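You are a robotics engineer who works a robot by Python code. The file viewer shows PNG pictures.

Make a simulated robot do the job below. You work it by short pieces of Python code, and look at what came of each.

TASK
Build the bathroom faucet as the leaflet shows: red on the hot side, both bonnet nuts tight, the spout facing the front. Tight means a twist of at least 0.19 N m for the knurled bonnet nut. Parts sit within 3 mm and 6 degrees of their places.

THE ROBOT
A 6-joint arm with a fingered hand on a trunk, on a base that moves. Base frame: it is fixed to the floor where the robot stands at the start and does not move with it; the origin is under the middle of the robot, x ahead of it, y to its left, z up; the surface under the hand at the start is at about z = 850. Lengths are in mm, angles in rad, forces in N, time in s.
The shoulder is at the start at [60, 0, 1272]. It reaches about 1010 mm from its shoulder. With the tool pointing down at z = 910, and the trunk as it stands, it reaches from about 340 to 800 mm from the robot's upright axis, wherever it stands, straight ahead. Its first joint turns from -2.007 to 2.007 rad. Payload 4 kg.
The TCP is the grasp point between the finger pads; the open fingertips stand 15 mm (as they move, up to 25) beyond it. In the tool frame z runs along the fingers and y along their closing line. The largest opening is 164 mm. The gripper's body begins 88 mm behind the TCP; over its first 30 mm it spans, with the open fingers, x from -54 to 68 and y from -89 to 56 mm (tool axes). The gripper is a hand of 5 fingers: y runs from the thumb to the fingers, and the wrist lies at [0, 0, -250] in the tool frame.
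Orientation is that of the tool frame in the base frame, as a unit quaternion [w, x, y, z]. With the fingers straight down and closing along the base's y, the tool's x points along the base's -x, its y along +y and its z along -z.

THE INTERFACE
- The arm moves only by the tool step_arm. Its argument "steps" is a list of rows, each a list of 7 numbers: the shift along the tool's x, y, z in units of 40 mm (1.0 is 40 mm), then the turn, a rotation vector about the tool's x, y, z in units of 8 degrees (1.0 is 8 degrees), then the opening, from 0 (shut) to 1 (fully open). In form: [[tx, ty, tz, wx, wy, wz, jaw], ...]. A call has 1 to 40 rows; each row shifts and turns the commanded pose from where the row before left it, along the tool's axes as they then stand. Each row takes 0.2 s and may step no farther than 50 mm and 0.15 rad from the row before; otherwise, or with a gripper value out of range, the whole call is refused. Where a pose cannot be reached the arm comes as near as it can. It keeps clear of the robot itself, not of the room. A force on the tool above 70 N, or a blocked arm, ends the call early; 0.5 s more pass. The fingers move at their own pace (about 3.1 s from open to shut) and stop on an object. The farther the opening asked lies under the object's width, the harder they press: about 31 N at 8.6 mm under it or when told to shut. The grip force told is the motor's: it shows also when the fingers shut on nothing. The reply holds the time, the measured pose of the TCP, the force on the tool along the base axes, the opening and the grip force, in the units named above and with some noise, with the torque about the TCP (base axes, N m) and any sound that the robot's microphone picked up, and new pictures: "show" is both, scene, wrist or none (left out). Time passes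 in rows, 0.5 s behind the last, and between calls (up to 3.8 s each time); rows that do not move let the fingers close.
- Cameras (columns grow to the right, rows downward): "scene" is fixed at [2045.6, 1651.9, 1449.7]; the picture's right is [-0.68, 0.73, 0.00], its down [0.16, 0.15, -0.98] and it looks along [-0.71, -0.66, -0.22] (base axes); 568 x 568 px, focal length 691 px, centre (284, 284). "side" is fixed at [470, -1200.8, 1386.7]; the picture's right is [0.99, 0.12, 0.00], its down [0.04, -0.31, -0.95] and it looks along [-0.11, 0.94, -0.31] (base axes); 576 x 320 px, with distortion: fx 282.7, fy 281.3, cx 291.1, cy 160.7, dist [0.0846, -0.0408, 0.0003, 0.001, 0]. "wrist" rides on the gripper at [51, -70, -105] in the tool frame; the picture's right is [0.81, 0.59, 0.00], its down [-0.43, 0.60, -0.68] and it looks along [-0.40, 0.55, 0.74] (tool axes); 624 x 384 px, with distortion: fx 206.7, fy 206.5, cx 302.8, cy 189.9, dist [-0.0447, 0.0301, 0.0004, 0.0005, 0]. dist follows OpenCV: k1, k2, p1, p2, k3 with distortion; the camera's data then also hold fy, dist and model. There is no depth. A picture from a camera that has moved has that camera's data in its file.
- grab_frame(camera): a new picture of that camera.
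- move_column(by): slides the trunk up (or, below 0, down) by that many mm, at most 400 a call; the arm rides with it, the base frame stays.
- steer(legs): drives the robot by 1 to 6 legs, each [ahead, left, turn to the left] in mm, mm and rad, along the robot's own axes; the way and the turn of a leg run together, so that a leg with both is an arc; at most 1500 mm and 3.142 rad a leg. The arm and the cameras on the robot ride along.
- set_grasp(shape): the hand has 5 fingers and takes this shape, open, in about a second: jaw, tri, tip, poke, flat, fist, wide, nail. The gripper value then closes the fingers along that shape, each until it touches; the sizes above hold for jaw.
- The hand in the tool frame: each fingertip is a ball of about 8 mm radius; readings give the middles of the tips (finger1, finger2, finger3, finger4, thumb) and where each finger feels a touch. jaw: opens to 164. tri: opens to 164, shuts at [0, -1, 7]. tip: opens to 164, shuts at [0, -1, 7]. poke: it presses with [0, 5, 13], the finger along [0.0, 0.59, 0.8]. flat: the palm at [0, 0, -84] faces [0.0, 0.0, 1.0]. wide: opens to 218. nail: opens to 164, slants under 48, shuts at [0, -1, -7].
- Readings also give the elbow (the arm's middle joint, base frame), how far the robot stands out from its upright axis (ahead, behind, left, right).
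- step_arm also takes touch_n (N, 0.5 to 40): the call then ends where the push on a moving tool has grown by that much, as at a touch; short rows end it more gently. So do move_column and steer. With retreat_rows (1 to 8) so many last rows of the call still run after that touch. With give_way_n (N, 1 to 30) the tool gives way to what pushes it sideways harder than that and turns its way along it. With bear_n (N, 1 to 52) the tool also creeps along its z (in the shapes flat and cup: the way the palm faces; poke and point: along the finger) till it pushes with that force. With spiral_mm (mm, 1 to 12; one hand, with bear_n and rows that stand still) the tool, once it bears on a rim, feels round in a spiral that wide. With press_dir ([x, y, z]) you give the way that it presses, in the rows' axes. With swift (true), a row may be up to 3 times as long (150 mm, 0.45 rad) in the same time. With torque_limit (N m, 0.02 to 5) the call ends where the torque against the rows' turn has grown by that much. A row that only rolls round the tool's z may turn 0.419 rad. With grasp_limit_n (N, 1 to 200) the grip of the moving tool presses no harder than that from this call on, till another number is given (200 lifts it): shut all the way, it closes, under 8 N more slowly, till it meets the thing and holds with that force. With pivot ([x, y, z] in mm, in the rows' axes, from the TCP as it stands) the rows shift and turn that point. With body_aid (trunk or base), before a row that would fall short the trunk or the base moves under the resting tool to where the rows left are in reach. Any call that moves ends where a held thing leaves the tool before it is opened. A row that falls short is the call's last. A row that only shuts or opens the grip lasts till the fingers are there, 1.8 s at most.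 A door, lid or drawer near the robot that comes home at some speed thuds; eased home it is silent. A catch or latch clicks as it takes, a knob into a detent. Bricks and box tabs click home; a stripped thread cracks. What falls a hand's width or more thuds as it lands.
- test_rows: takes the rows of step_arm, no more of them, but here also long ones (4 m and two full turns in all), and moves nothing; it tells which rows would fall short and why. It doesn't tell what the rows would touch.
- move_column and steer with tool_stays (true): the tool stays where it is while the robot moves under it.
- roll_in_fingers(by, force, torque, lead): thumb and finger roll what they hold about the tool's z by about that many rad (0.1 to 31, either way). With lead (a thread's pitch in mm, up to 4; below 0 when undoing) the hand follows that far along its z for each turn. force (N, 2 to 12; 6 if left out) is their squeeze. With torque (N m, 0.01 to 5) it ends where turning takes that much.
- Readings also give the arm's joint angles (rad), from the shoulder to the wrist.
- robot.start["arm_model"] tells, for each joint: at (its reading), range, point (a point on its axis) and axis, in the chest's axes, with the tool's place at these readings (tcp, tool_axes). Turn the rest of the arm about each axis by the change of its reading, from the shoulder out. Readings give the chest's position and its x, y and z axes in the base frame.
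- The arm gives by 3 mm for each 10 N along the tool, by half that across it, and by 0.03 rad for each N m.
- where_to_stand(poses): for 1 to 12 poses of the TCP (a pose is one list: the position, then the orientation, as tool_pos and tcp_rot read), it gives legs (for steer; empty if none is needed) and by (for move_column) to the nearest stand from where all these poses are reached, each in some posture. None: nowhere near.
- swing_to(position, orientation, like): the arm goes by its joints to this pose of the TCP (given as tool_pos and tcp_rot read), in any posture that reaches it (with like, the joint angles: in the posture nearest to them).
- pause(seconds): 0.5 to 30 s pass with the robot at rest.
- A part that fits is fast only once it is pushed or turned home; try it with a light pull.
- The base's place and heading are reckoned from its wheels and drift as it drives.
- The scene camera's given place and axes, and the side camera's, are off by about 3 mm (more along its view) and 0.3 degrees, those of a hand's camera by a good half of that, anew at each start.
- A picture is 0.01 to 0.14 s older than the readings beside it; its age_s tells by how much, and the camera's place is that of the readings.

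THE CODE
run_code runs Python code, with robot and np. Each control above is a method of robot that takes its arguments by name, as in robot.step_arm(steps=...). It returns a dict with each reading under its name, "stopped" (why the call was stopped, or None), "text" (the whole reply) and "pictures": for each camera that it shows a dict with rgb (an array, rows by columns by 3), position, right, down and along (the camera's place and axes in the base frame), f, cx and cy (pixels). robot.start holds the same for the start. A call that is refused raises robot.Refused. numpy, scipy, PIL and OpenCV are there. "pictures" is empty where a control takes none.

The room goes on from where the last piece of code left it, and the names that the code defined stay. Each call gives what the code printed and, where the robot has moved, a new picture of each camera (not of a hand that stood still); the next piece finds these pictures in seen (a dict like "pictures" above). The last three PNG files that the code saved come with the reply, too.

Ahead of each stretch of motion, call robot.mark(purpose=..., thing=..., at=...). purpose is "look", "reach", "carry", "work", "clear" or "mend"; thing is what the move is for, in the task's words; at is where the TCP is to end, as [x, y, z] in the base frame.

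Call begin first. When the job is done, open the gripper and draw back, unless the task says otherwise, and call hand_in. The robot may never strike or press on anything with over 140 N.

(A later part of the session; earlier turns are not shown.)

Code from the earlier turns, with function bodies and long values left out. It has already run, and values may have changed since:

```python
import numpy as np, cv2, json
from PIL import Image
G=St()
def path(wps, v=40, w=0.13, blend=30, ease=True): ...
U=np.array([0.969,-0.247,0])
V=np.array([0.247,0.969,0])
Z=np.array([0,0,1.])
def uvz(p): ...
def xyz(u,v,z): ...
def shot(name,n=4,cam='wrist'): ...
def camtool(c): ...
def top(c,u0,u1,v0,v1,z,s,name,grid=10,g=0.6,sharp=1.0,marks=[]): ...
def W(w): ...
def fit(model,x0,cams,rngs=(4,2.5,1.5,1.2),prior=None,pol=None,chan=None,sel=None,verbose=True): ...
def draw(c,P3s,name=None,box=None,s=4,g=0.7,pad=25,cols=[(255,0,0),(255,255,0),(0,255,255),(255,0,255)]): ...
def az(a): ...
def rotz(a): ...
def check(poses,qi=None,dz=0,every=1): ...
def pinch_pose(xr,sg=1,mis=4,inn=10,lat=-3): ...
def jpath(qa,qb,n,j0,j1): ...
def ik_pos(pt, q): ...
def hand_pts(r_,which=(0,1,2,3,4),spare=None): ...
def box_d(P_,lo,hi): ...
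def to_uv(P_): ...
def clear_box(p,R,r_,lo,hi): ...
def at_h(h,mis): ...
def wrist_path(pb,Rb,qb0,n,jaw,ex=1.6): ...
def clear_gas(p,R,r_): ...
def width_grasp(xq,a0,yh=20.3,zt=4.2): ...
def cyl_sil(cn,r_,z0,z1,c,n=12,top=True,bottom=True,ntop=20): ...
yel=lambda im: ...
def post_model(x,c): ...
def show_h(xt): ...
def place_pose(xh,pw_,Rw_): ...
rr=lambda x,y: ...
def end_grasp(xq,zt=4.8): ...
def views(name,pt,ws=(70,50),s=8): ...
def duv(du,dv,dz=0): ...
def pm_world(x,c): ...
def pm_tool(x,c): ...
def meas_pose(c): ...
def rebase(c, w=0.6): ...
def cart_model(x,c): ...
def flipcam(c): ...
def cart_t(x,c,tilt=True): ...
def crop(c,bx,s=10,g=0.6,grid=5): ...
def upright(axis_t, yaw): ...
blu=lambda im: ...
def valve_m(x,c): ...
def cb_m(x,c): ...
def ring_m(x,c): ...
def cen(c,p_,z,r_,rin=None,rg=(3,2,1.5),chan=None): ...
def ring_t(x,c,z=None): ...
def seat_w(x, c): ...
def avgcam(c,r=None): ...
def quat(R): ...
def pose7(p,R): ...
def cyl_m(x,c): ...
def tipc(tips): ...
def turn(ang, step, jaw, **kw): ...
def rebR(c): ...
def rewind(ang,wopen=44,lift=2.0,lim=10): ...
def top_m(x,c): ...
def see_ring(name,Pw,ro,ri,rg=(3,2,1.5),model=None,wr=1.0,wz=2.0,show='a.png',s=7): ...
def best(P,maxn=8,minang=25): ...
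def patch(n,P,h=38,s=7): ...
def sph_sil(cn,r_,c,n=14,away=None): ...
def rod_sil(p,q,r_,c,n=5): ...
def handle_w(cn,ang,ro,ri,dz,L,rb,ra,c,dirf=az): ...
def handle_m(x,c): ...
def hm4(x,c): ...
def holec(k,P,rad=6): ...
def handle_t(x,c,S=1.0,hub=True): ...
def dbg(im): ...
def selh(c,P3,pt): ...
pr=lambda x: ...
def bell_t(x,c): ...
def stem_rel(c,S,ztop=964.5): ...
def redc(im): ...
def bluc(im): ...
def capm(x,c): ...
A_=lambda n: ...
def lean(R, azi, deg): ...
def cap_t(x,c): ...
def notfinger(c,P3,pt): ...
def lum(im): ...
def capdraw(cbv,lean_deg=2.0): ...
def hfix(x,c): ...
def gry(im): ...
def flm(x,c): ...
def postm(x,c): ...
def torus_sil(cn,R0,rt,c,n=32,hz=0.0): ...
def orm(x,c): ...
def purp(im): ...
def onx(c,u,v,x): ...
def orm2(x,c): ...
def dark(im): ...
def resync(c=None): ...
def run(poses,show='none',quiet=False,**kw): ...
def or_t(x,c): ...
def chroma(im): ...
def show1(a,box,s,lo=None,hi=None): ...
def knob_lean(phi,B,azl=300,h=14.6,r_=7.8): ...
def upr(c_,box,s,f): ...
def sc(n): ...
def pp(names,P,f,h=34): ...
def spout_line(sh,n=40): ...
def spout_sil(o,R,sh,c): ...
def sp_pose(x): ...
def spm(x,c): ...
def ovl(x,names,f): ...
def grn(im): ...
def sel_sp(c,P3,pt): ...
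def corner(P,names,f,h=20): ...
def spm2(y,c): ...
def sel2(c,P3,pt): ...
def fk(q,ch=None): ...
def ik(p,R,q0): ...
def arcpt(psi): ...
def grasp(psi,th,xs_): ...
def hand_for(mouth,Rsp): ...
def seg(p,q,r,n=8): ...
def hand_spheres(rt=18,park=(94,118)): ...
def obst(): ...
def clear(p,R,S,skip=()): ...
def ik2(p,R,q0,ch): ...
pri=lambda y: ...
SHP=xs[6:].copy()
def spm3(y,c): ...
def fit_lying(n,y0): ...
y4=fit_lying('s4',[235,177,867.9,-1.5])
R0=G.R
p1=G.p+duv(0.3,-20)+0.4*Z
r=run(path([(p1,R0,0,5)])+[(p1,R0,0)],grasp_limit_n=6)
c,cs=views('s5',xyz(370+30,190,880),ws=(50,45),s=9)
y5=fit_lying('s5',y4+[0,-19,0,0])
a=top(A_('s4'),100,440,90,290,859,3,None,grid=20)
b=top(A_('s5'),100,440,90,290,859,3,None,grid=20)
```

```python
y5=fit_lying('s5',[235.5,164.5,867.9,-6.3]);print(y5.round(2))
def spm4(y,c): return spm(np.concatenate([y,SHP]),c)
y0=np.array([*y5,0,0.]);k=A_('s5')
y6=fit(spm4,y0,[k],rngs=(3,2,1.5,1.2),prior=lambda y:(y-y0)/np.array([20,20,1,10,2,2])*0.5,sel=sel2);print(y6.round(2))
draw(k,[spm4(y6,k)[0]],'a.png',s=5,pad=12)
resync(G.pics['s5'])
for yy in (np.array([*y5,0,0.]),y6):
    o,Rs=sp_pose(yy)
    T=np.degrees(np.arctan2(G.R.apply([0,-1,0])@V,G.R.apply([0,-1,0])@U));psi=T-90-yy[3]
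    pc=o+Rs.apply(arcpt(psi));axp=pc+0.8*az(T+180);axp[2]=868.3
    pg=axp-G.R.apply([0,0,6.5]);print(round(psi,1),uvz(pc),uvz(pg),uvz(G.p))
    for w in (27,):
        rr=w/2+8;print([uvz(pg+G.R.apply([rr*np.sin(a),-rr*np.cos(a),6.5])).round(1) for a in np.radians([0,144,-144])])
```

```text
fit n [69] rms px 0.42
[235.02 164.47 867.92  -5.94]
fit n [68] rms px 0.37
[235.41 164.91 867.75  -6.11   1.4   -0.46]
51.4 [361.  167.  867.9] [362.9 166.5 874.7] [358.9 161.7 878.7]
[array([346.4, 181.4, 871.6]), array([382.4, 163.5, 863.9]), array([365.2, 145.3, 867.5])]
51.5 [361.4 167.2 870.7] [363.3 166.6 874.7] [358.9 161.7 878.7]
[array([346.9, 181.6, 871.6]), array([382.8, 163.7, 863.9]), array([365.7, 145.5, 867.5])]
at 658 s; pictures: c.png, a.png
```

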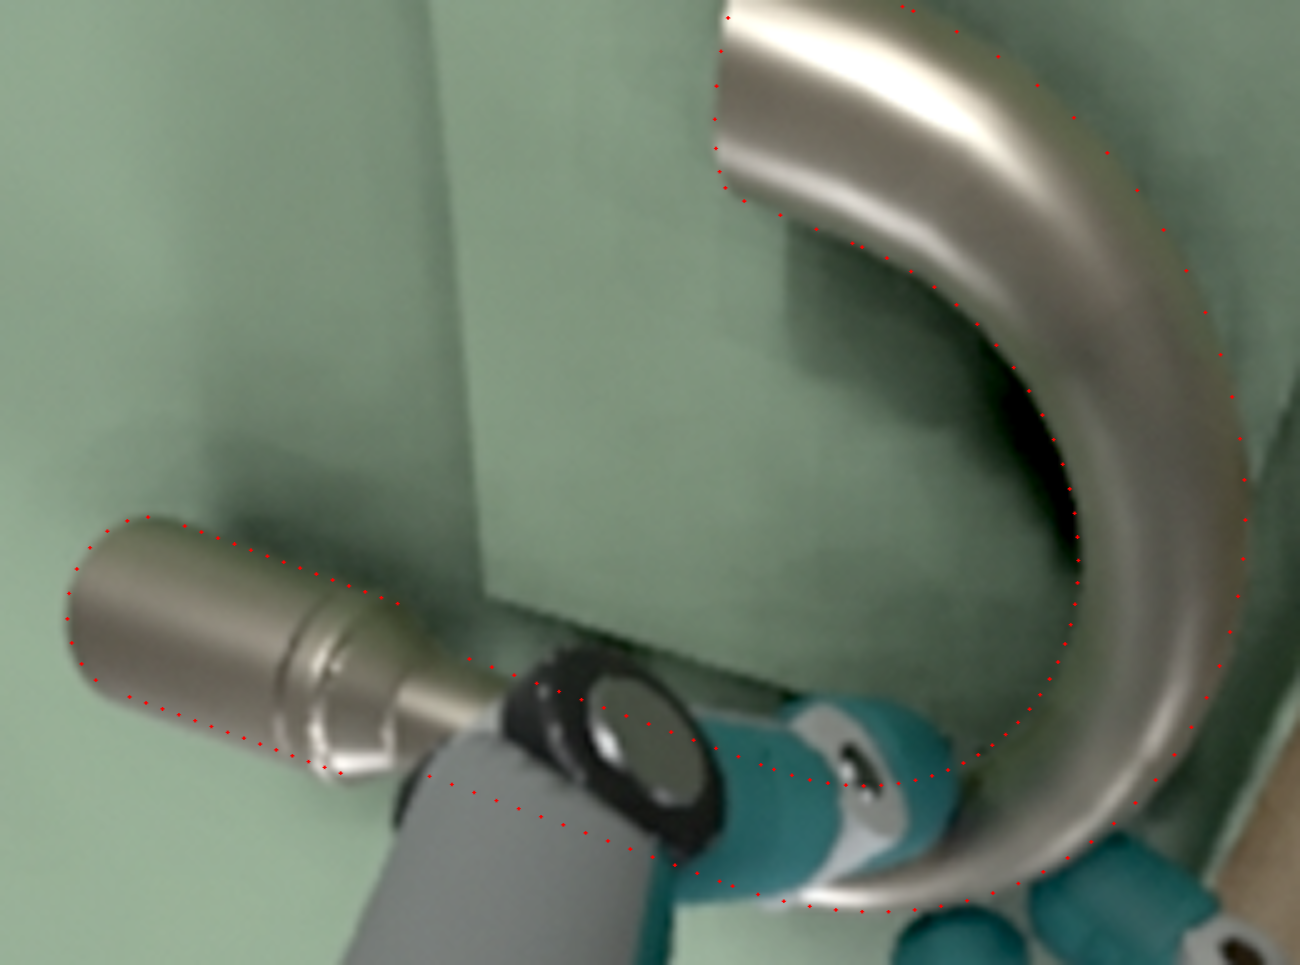

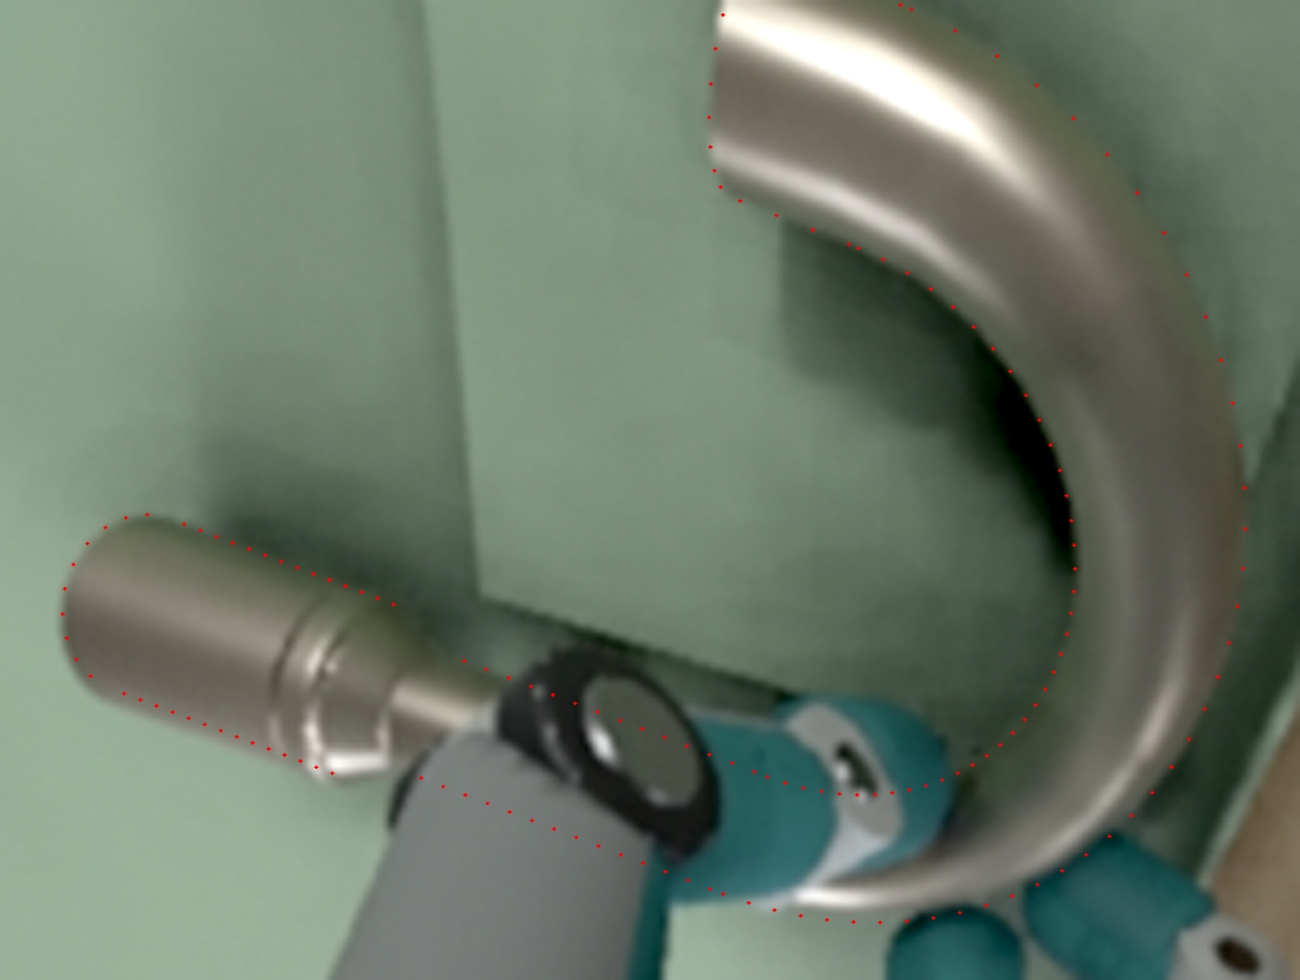

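```python
pg=xyz(357.9,164,874.3)
robot.mark(purpose='reach',thing='spout',at=[float(x) for x in pg])
r=run([(G.p.copy(),G.R,W(27))],grasp_limit_n=200)
c=shot('s6',3);resync(c);print(uvz(G.p),r['fingertips'])
R0=G.R;p0=G.p.copy();pm=pg.copy();pm[2]=p0[2]-1.0
r=run([(0.5*(p0+pm),R0,G.j),(pm,R0,G.j),(0.5*(pm+pg),R0,G.j),(pg,R0,G.j)],touch_n=4)
c,cs=views('s7',xyz(370+30,170,880),ws=(50,45),s=9)
print(uvz(camtool(avgcam(c))[0]),[uvz(camtool(avgcam(c))[0]+G.R.apply(t_)).round(1) for t_ in r['fingertips']],r['fingertips'])
y7=fit_lying('s7',y5+[-1,0,0,-0.5]);print(y7.round(2))
```

```text
{'t': 658.9, 'stopped': None, 'tool_pos': [851.7, -87.7, 879.0], 'wrist_force': [-0.2, 1.0, 1.6], 'wrist_torque': [0.03, -0.01, -0.01], 'grip_width': 25.4, 'finger_force': 0.0}
   yaw/tilt [-147.5   -8.1   -8.7] joints [-0.113, 0.34, 0.0, 2.454, -0.133, 0.14, -2.162]
    mean force : [0.72, 0.72, 1.8]
    touch : [None, None, None, None, [0.4, -11.2, 7.1]]
    joints allow a turn about the tool's z of : [5.236, -0.873]
    stops so far : 1, the hardest at 89 N
[358.7 161.3 878.3] [[97.2, -31.0, 1.3], [11.6, 14.6, 5.9], [-8.8, 12.2, 4.3], [-96.1, -30.5, 1.0], [0.4, -16.8, 4.9]]
{'t': 660.1, 'stopped': None, 'tool_pos': [851.0, -83.7, 876.5], 'wrist_force': [1.5, -0.8, 2.7], 'wrist_torque': [0.01, -0.09, -0.1], 'grip_width': 26.3, 'finger_force': 0.0}
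   yaw/tilt [-147.6   -8.1   -8.7] joints [-0.106, 0.351, 0.0, 2.45, -0.129, 0.133, -2.171]
    touch : [[92.7, -35.8, 4.2], [16.1, 19.5, 4.8], [-8.3, 5.4, 5.3], None, [0.4, -11.4, 6.5]]
    joints allow a turn about the tool's z of : [5.236, -0.873]
    stops so far : 1, the hardest at 89 N
[358.4 164.4 876. ] [array([402.2, 256. , 865.6]), array([375.4, 161.1, 867.8]), array([359.9, 148.8, 871.7]), array([271.6, 116.3, 893.3]), array([344.3, 176.5, 873.8])] [[97.2, -31.0, 1.3], [10.3, 15.5, 4.5], [-9.7, 12.5, 3.9], [-96.1, -30.5, 1.0], [-0.6, -18.0, 5.1]]
fit n [65] rms px 0.44
[235.08 166.2  867.95  -6.12]
at 660 s; pictures: scene, wrist, side, a.png, b.png, c.png
```

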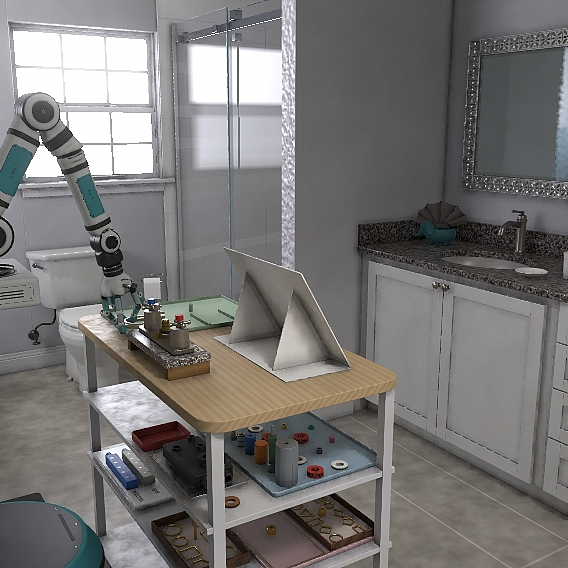

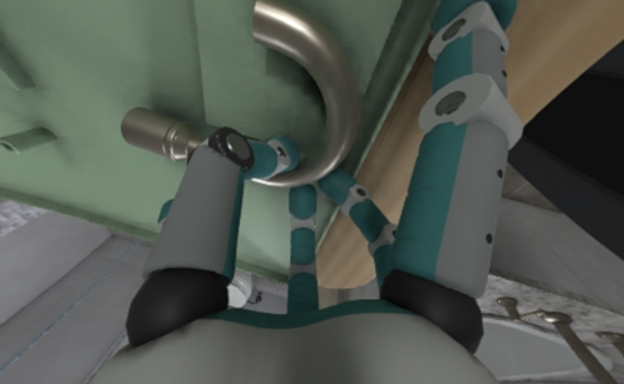

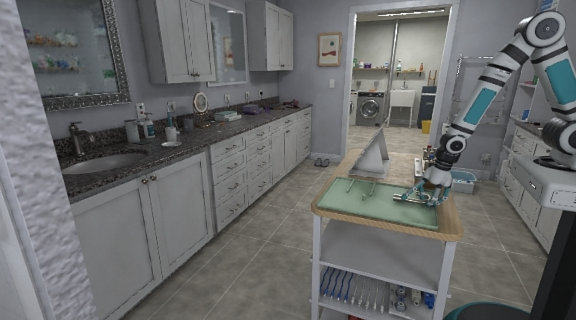

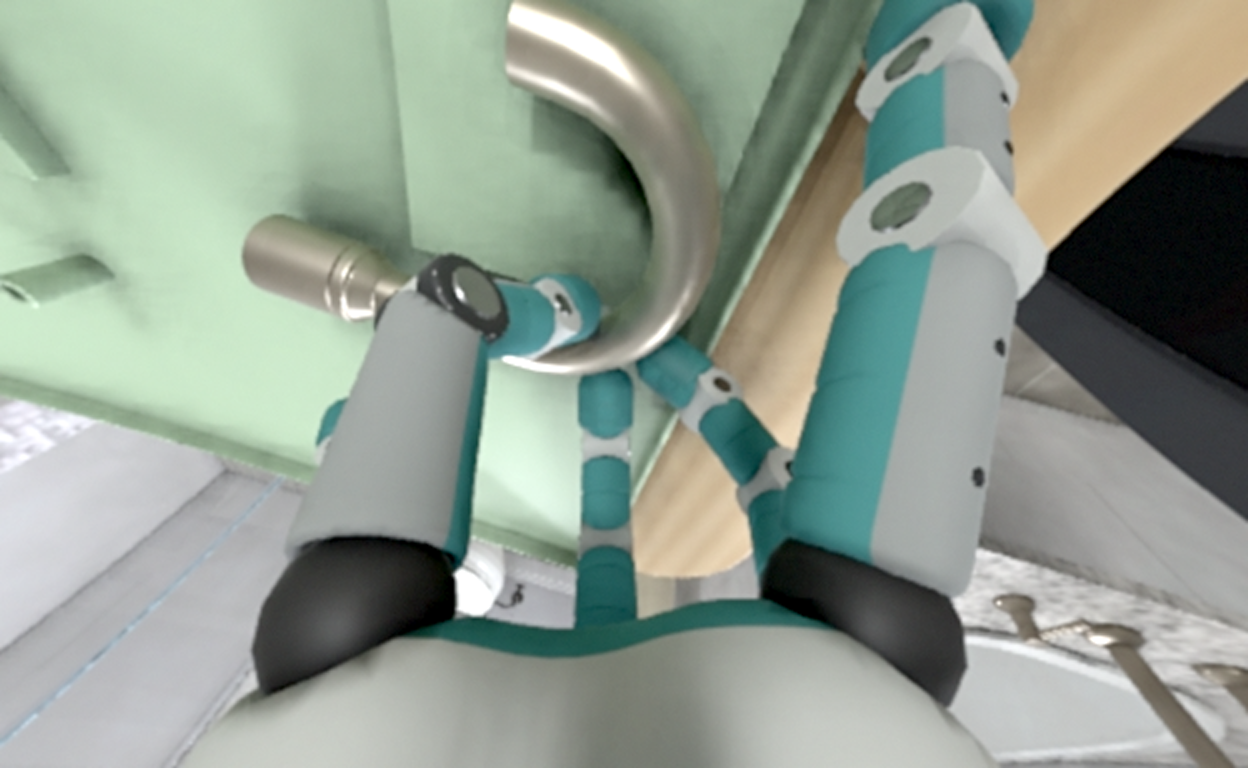

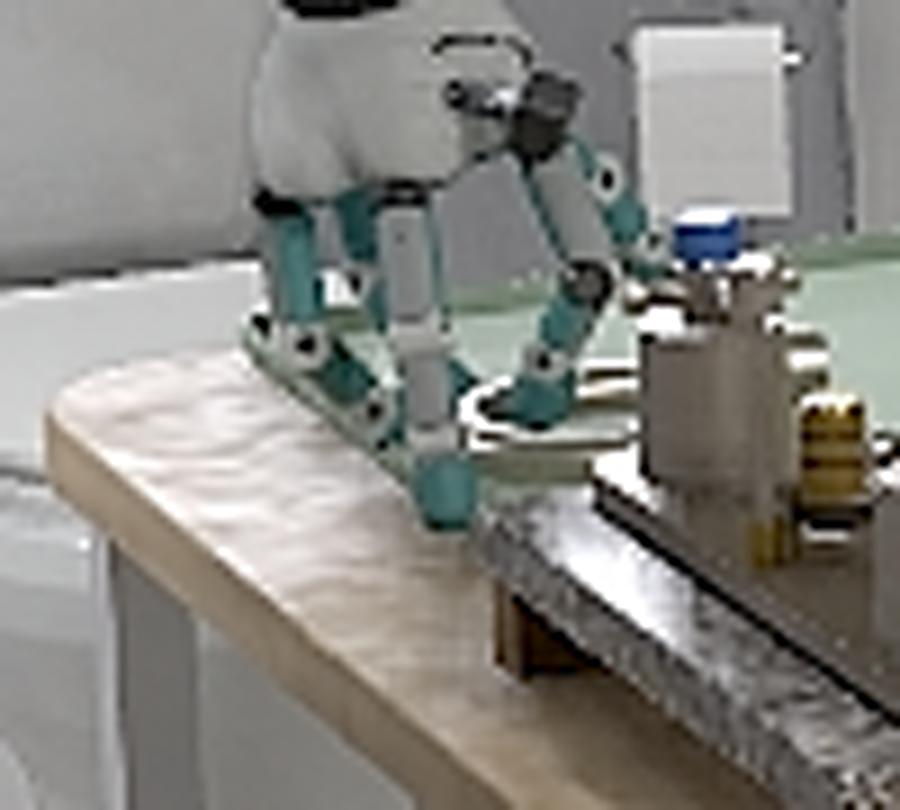

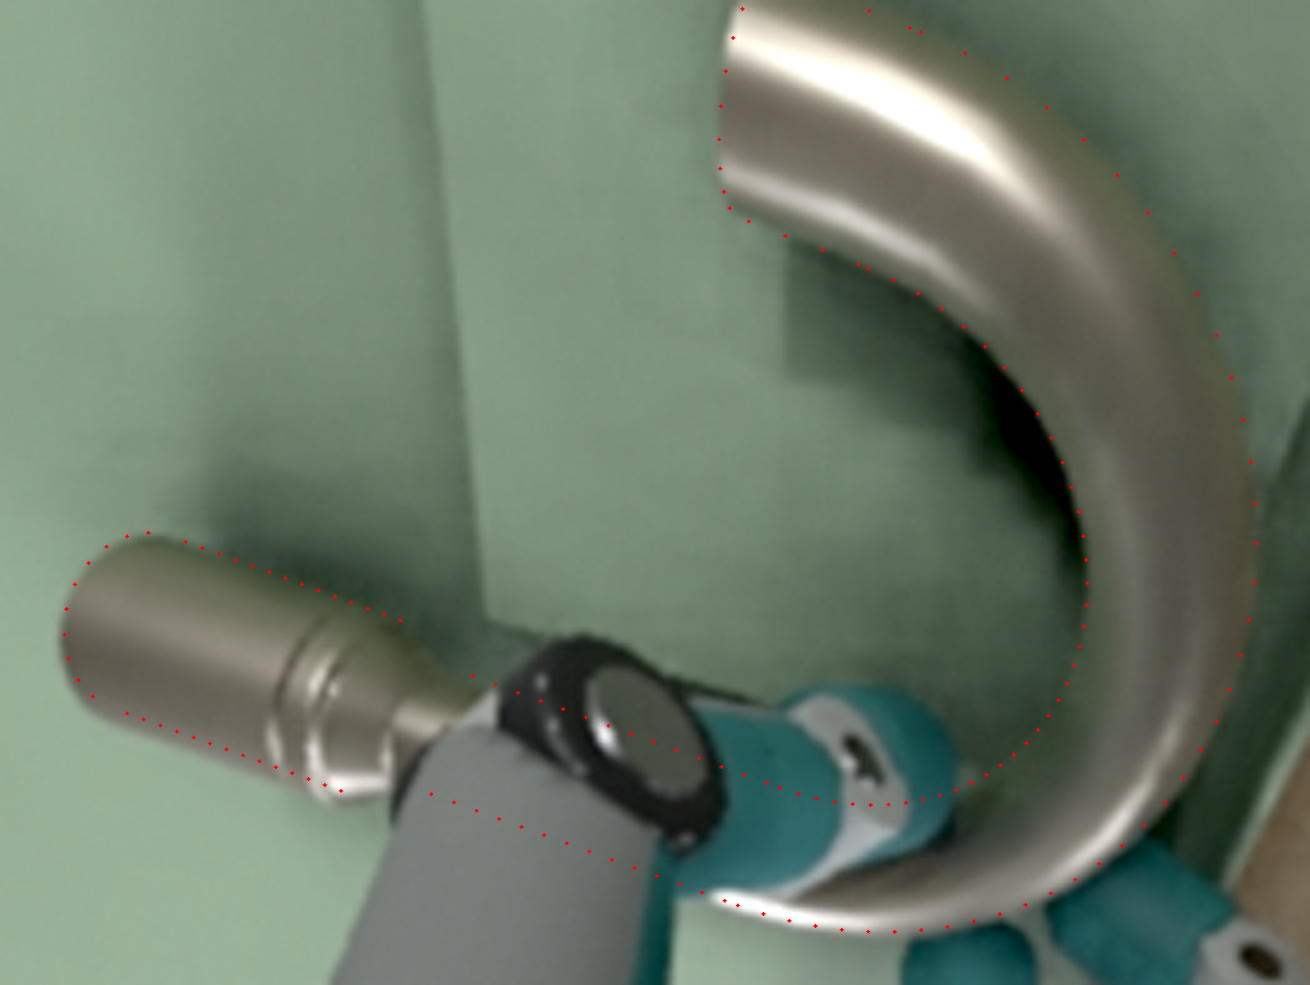

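```python
robot.mark(purpose='mend',thing='spout',at=[float(x) for x in xyz(348,165,877)])
r=run([(G.p.copy(),G.R,W(35))],grasp_limit_n=200)
c=shot('s8',3);resync(c);print(uvz(G.p),r['fingertips'])
print([uvz(G.p+G.R.apply(t_)).round(1) for t_ in r['fingertips']])
y8=fit_lying('s8',y7);print(y8.round(2))
Image.fromarray(top(A_('s8'),260,440,120,270,863,6,None,grid=10)).save('a.png')
```

```text
{'t': 661.0, 'stopped': None, 'tool_pos': [850.4, -83.4, 876.0], 'wrist_force': [-0.3, -0.2, 4.3], 'wrist_torque': [-0.04, -0.11, -0.2], 'grip_width': 35.3, 'finger_force': 0.1}
   yaw/tilt [-147.9   -8.    -8.8] joints [-0.105, 0.351, 0.0, 2.449, -0.133, 0.134, -2.164]
    mean force : [-0.12, -1.18, 2.63]
    touch : [[93.1, -35.5, 3.4], [20.0, 26.0, 5.1], None, None, None]
    joints allow a turn about the tool's z of : [5.236, -0.873]
    stops so far : 1, the hardest at 89 N
[357.8 165.  876.1] [[97.2, -31.0, 1.3], [12.9, 16.3, 3.9], [-12.2, 17.3, 3.6], [-96.1, -30.5, 1.0], [-0.6, -21.5, 4.1]]
[array([402.1, 256.3, 865.9]), array([377.2, 162.9, 868. ]), array([360.8, 144.2, 871.7]), array([270.6, 117.3, 893.2]), array([341.5, 179.5, 875.4])]
fit n [72] rms px 0.45
[235.32 166.32 868.04  -6.04]
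at 661 s; pictures: scene, wrist, side, c.png, a.png
```

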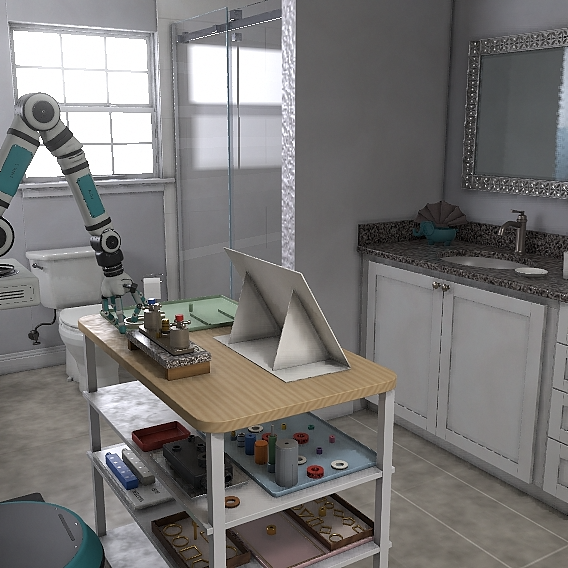

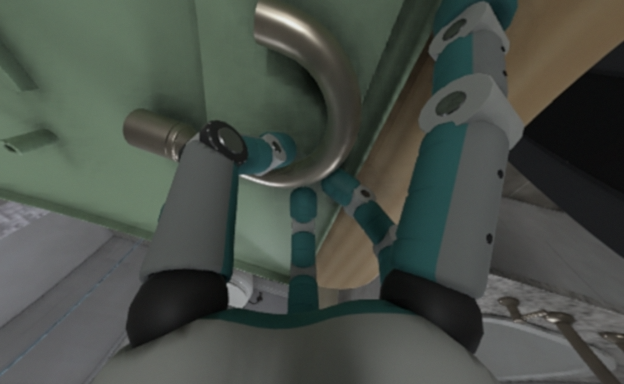

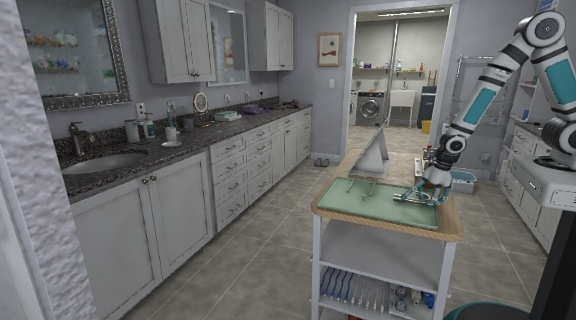

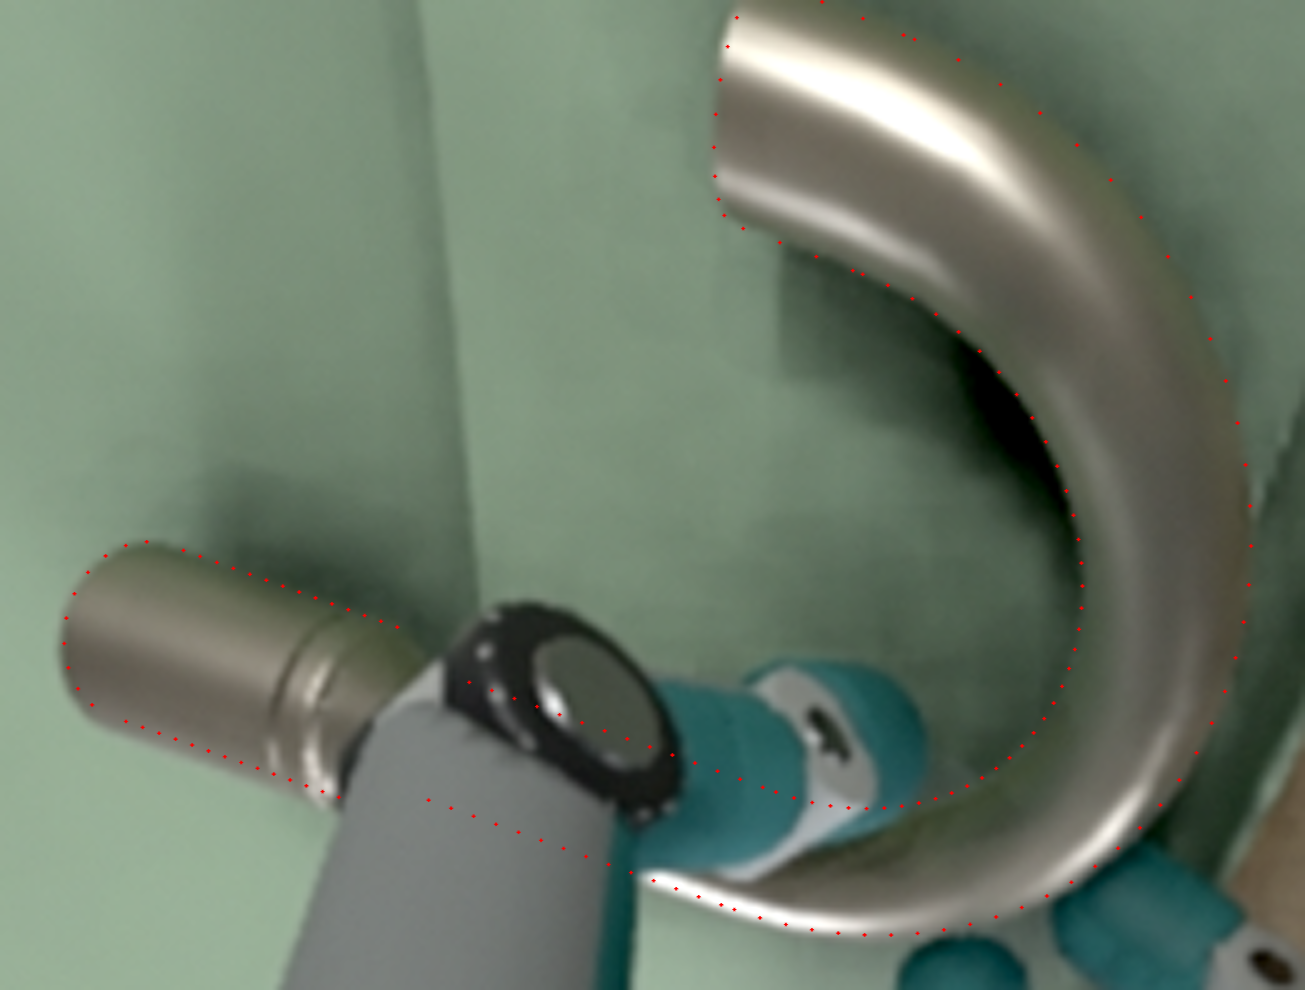

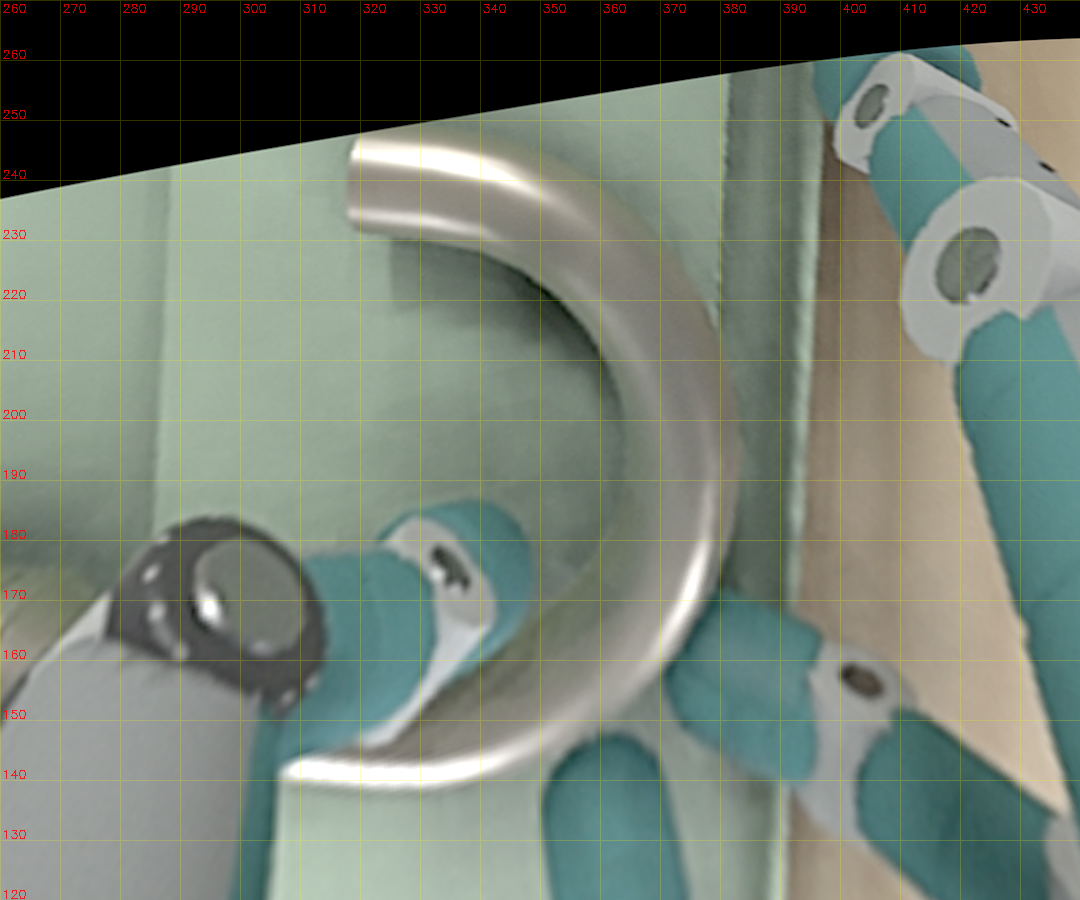

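```python
R0=G.R;p0=G.p.copy()
r=run([(p0+4*Z,R0,G.j),(p0+9*Z,R0,G.j),(p0+9*Z,R0,G.j)])
c=shot('s9',3);resync(c);print(uvz(G.p),r['fingertips'])
print([uvz(G.p+G.R.apply(t_)).round(1) for t_ in r['fingertips']])
y9=fit_lying('s9',y8);print(y9.round(2))
```

```text
{'t': 662.1, 'stopped': None, 'tool_pos': [850.9, -83.5, 881.7], 'wrist_force': [-0.1, 1.2, 1.0], 'wrist_torque': [0.01, -0.03, 0.03], 'grip_width': 34.7, 'finger_force': 0.1}
   yaw/tilt [-147.4   -8.1   -8.6] joints [-0.105, 0.325, 0.0, 2.456, -0.108, 0.154, -2.196]
    touch : [None, [24.1, 22.3, 11.9], None, None, None]
    joints allow a turn about the tool's z of : [5.236, -0.873]
    stops so far : 1, the hardest at 89 N
[358.3 164.1 882.4] [[94.2, -32.7, 1.9], [17.1, 21.1, 7.0], [-12.2, 17.3, 3.6], [-96.1, -30.5, 1.0], [-0.6, -21.5, 4.1]]
[array([398.6, 254.7, 872.1]), array([383.4, 161.8, 870. ]), array([361.6, 143.3, 878.1]), array([271.5, 115.8, 899.7]), array([341.9, 178.5, 881.7])]
fit n [73] rms px 0.4
[235.2  165.25 868.01  -5.6 ]
at 662 s; pictures: scene, wrist, side, c.png
```

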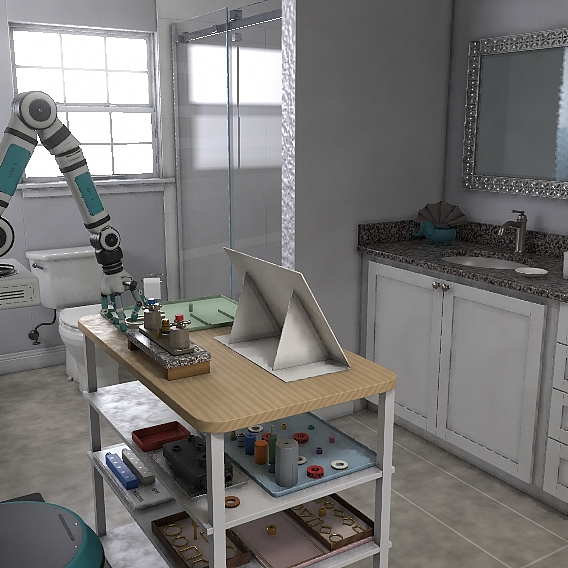

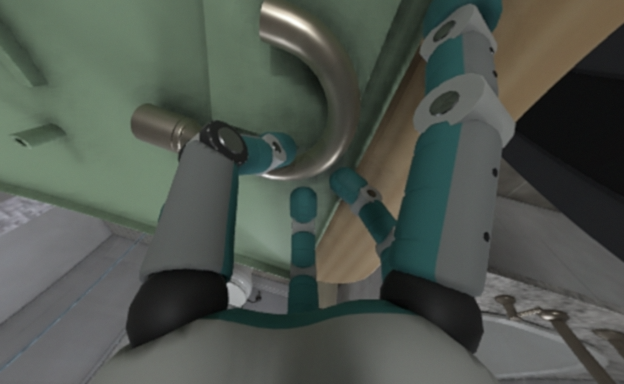

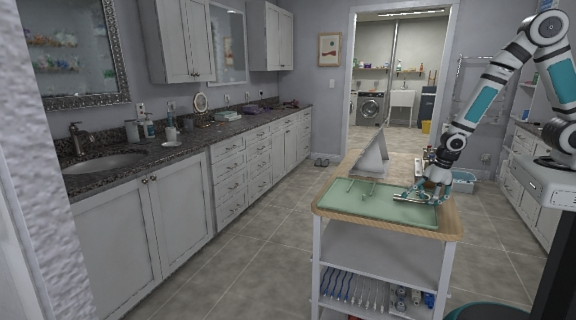

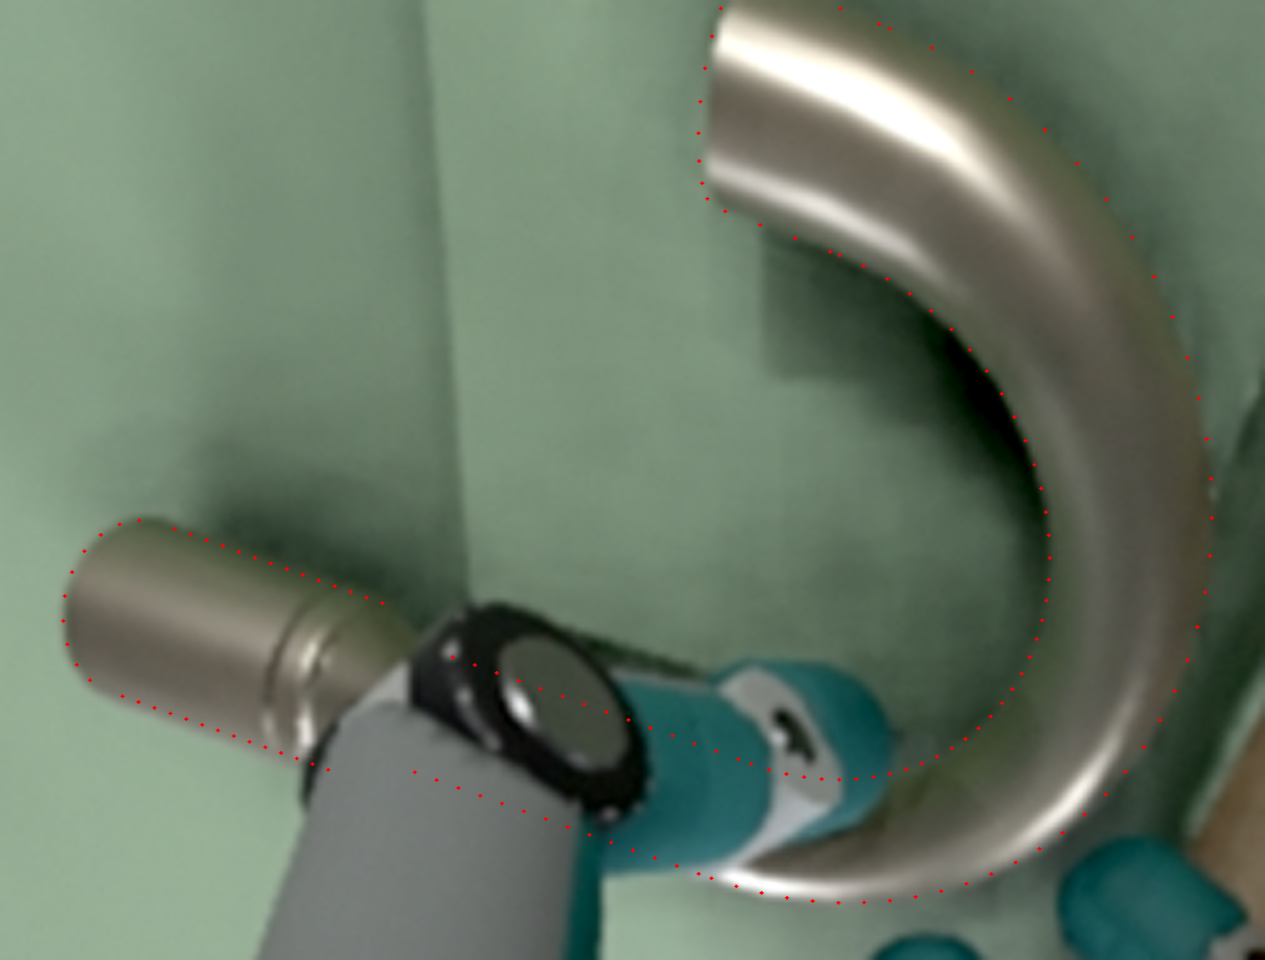

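```python
R1=lean(G.R,-90,3.0);ax0=G.p+G.R.apply([0,0,6.5]);ax1=ax0+duv(-15,0)+0.6*Z
p1=ax1-R1.apply([0,0,6.5]);pm=ax0+duv(-4,0)+1.2*Z-R1.apply([0,0,6.5])
ps=path([(pm,R1,G.j,2),(p1,R1,G.j,3.5)],w=0.02,ease=False)+[(p1,R1,G.j)]
r=run(ps,touch_n=5)
c=shot('s10',3);resync(c);print(uvz(G.p),r['fingertips'])
print([uvz(G.p+G.R.apply(t_)).round(1) for t_ in r['fingertips']])
y10=fit_lying('s10',y9+[-7,0,0,-1]);print(y10.round(2))
Image.fromarray(top(A_('s10'),240,440,120,270,863,6,None,grid=10)).save('a.png')
```

```text
{'t': 663.8, 'stopped': None, 'tool_pos': [835.7, -81.2, 881.7], 'wrist_force': [0.3, -0.3, 0.3], 'wrist_torque': [0.0, 0.01, 0.0], 'grip_width': 35.7, 'finger_force': 0.0}
   yaw/tilt [-147.2   -6.1  -10.8] joints [-0.141, 0.353, 0.0, 2.407, -0.389, 0.195, -1.897]
    touch : [None, [16.5, 15.4, 8.8], None, None, None]
    joints allow a turn about the tool's z of : [4.887, -1.222]
    stops so far : 1, the hardest at 89 N
[342.8 162.7 882.8] [[111.5, -36.3, -8.5], [14.8, 21.3, 6.9], [-14.6, 21.6, 6.0], [-111.8, -35.6, -10.3], [0.2, -26.9, 6.8]]
[array([394.3, 268.3, 886.1]), array([366.4, 159.3, 870.5]), array([346.9, 137.6, 874.4]), array([244.2, 104.9, 911.2]), array([322.5, 181.5, 881.1])]
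fit n [56] rms px 0.39
[229.43 166.62 867.98  -5.1 ]
at 664 s; pictures: scene, wrist, side, c.png, a.png
```

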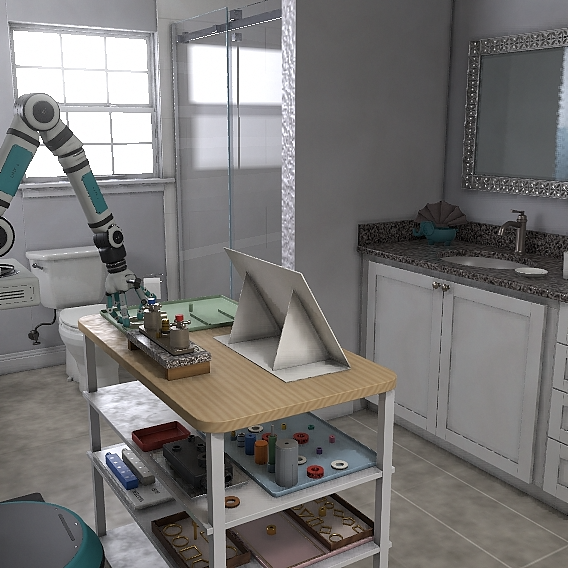

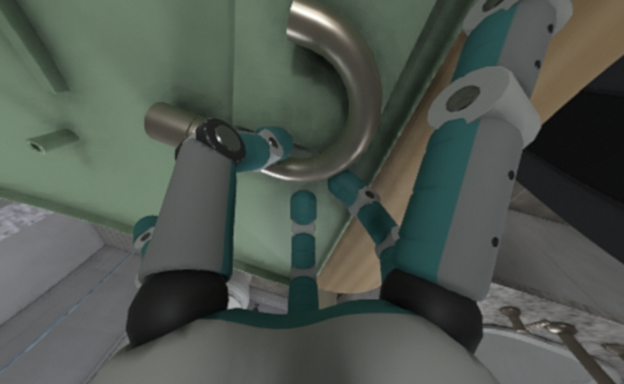

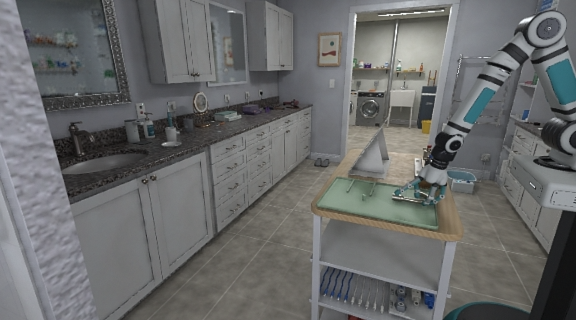

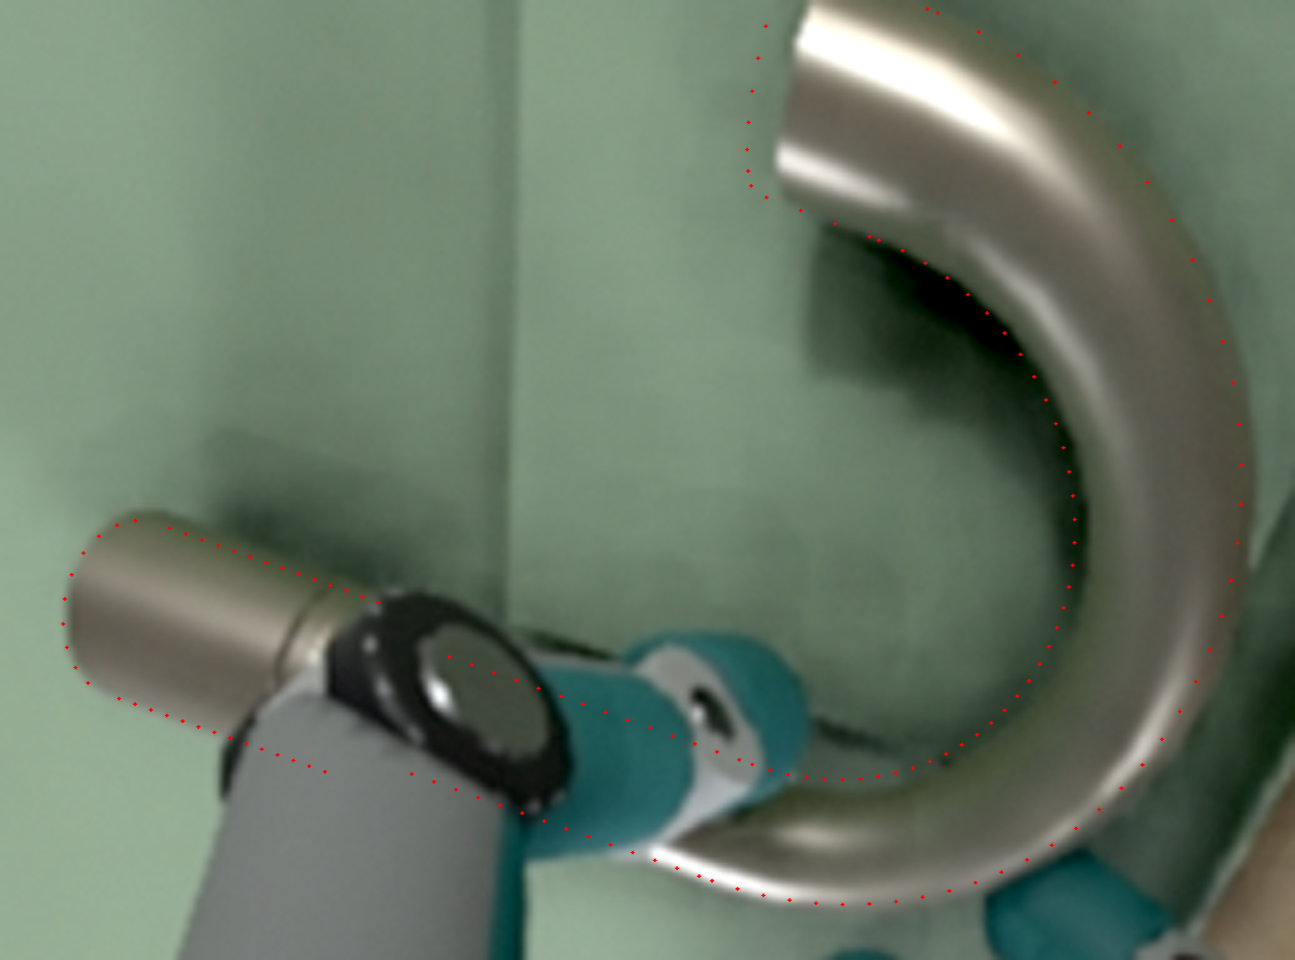

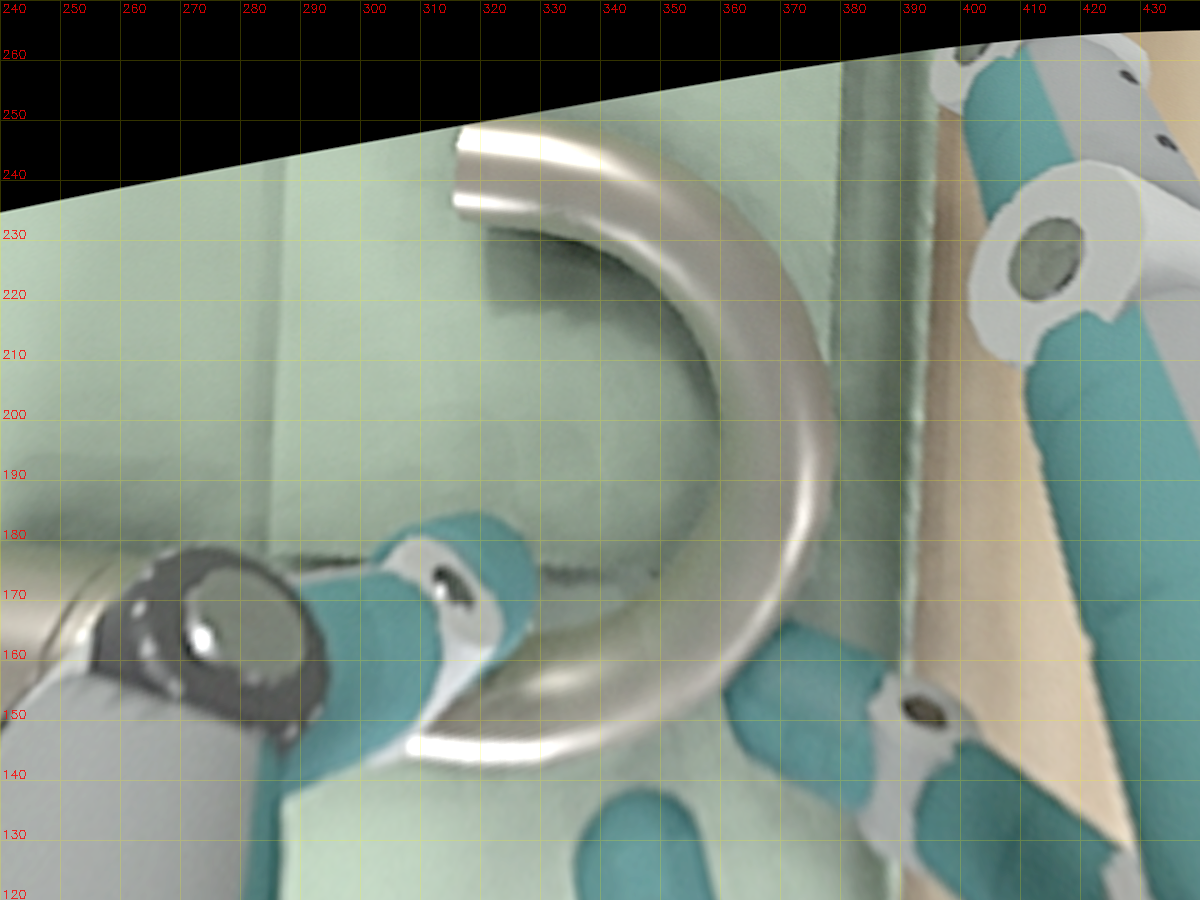

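```python
y10=fit_lying('s10',[229.8,168.8,867.9,-6.6]);print(y10.round(2))
o,Rs=sp_pose(np.array([*y10,0,0.]));cen=o+Rs.apply([SHP[5],0,SHP[4]]);print(uvz(cen))
T=np.degrees(np.arctan2(G.R.apply([0,-1,0])@V,G.R.apply([0,-1,0])@U));print('T',T,T-90-y10[3])
for psi in (45,48,51):
    pc=o+Rs.apply(arcpt(psi));axp=pc+0.3*az(T+180);axp[2]=868.3
    pg=axp-G.R.apply([0,0,6.5]);print(psi,uvz(pc),uvz(pg),uvz(G.p))
    rr=28/2+8;tp=[pg+G.R.apply([rr*np.sin(a),-rr*np.cos(a),6.5]) for a in np.radians([0,144,-144])]
    print([uvz(t).round(1) for t in tp],[round(abs(np.linalg.norm((t-cen)[:2])-SHP[5])-17.4,1) for t in tp])
```

```text
fit n [77] rms px 0.37
[230.57 168.53 867.9   -6.52]
[327.3 199.3 867.9]
T 135.99911087187678 52.51964174766433
45 [353.1 166.8 867.9] [354.7 166.2 874.6] [342.8 162.7 882.8]
[array([337.8, 181.6, 872.4]), array([374.6, 163.8, 863.6]), array([357.2, 145. , 866.3])] [np.float64(3.5), np.float64(0.2), np.float64(3.0)]
48 [354.8 168.2 867.9] [356.3 167.6 874.6] [342.8 162.7 882.8]
[array([339.4, 183. , 872.4]), array([376.3, 165.2, 863.6]), array([358.8, 146.4, 866.3])] [np.float64(3.8), np.float64(0.8), np.float64(2.7)]
51 [356.4 169.6 867.9] [357.9 169.1 874.6] [342.8 162.7 882.8]
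[array([341. , 184.4, 872.4]), array([377.9, 166.7, 863.6]), array([360.4, 147.9, 866.3])] [np.float64(3.9), np.float64(1.3), np.float64(2.2)]
at 664 s; pictures: c.png
```

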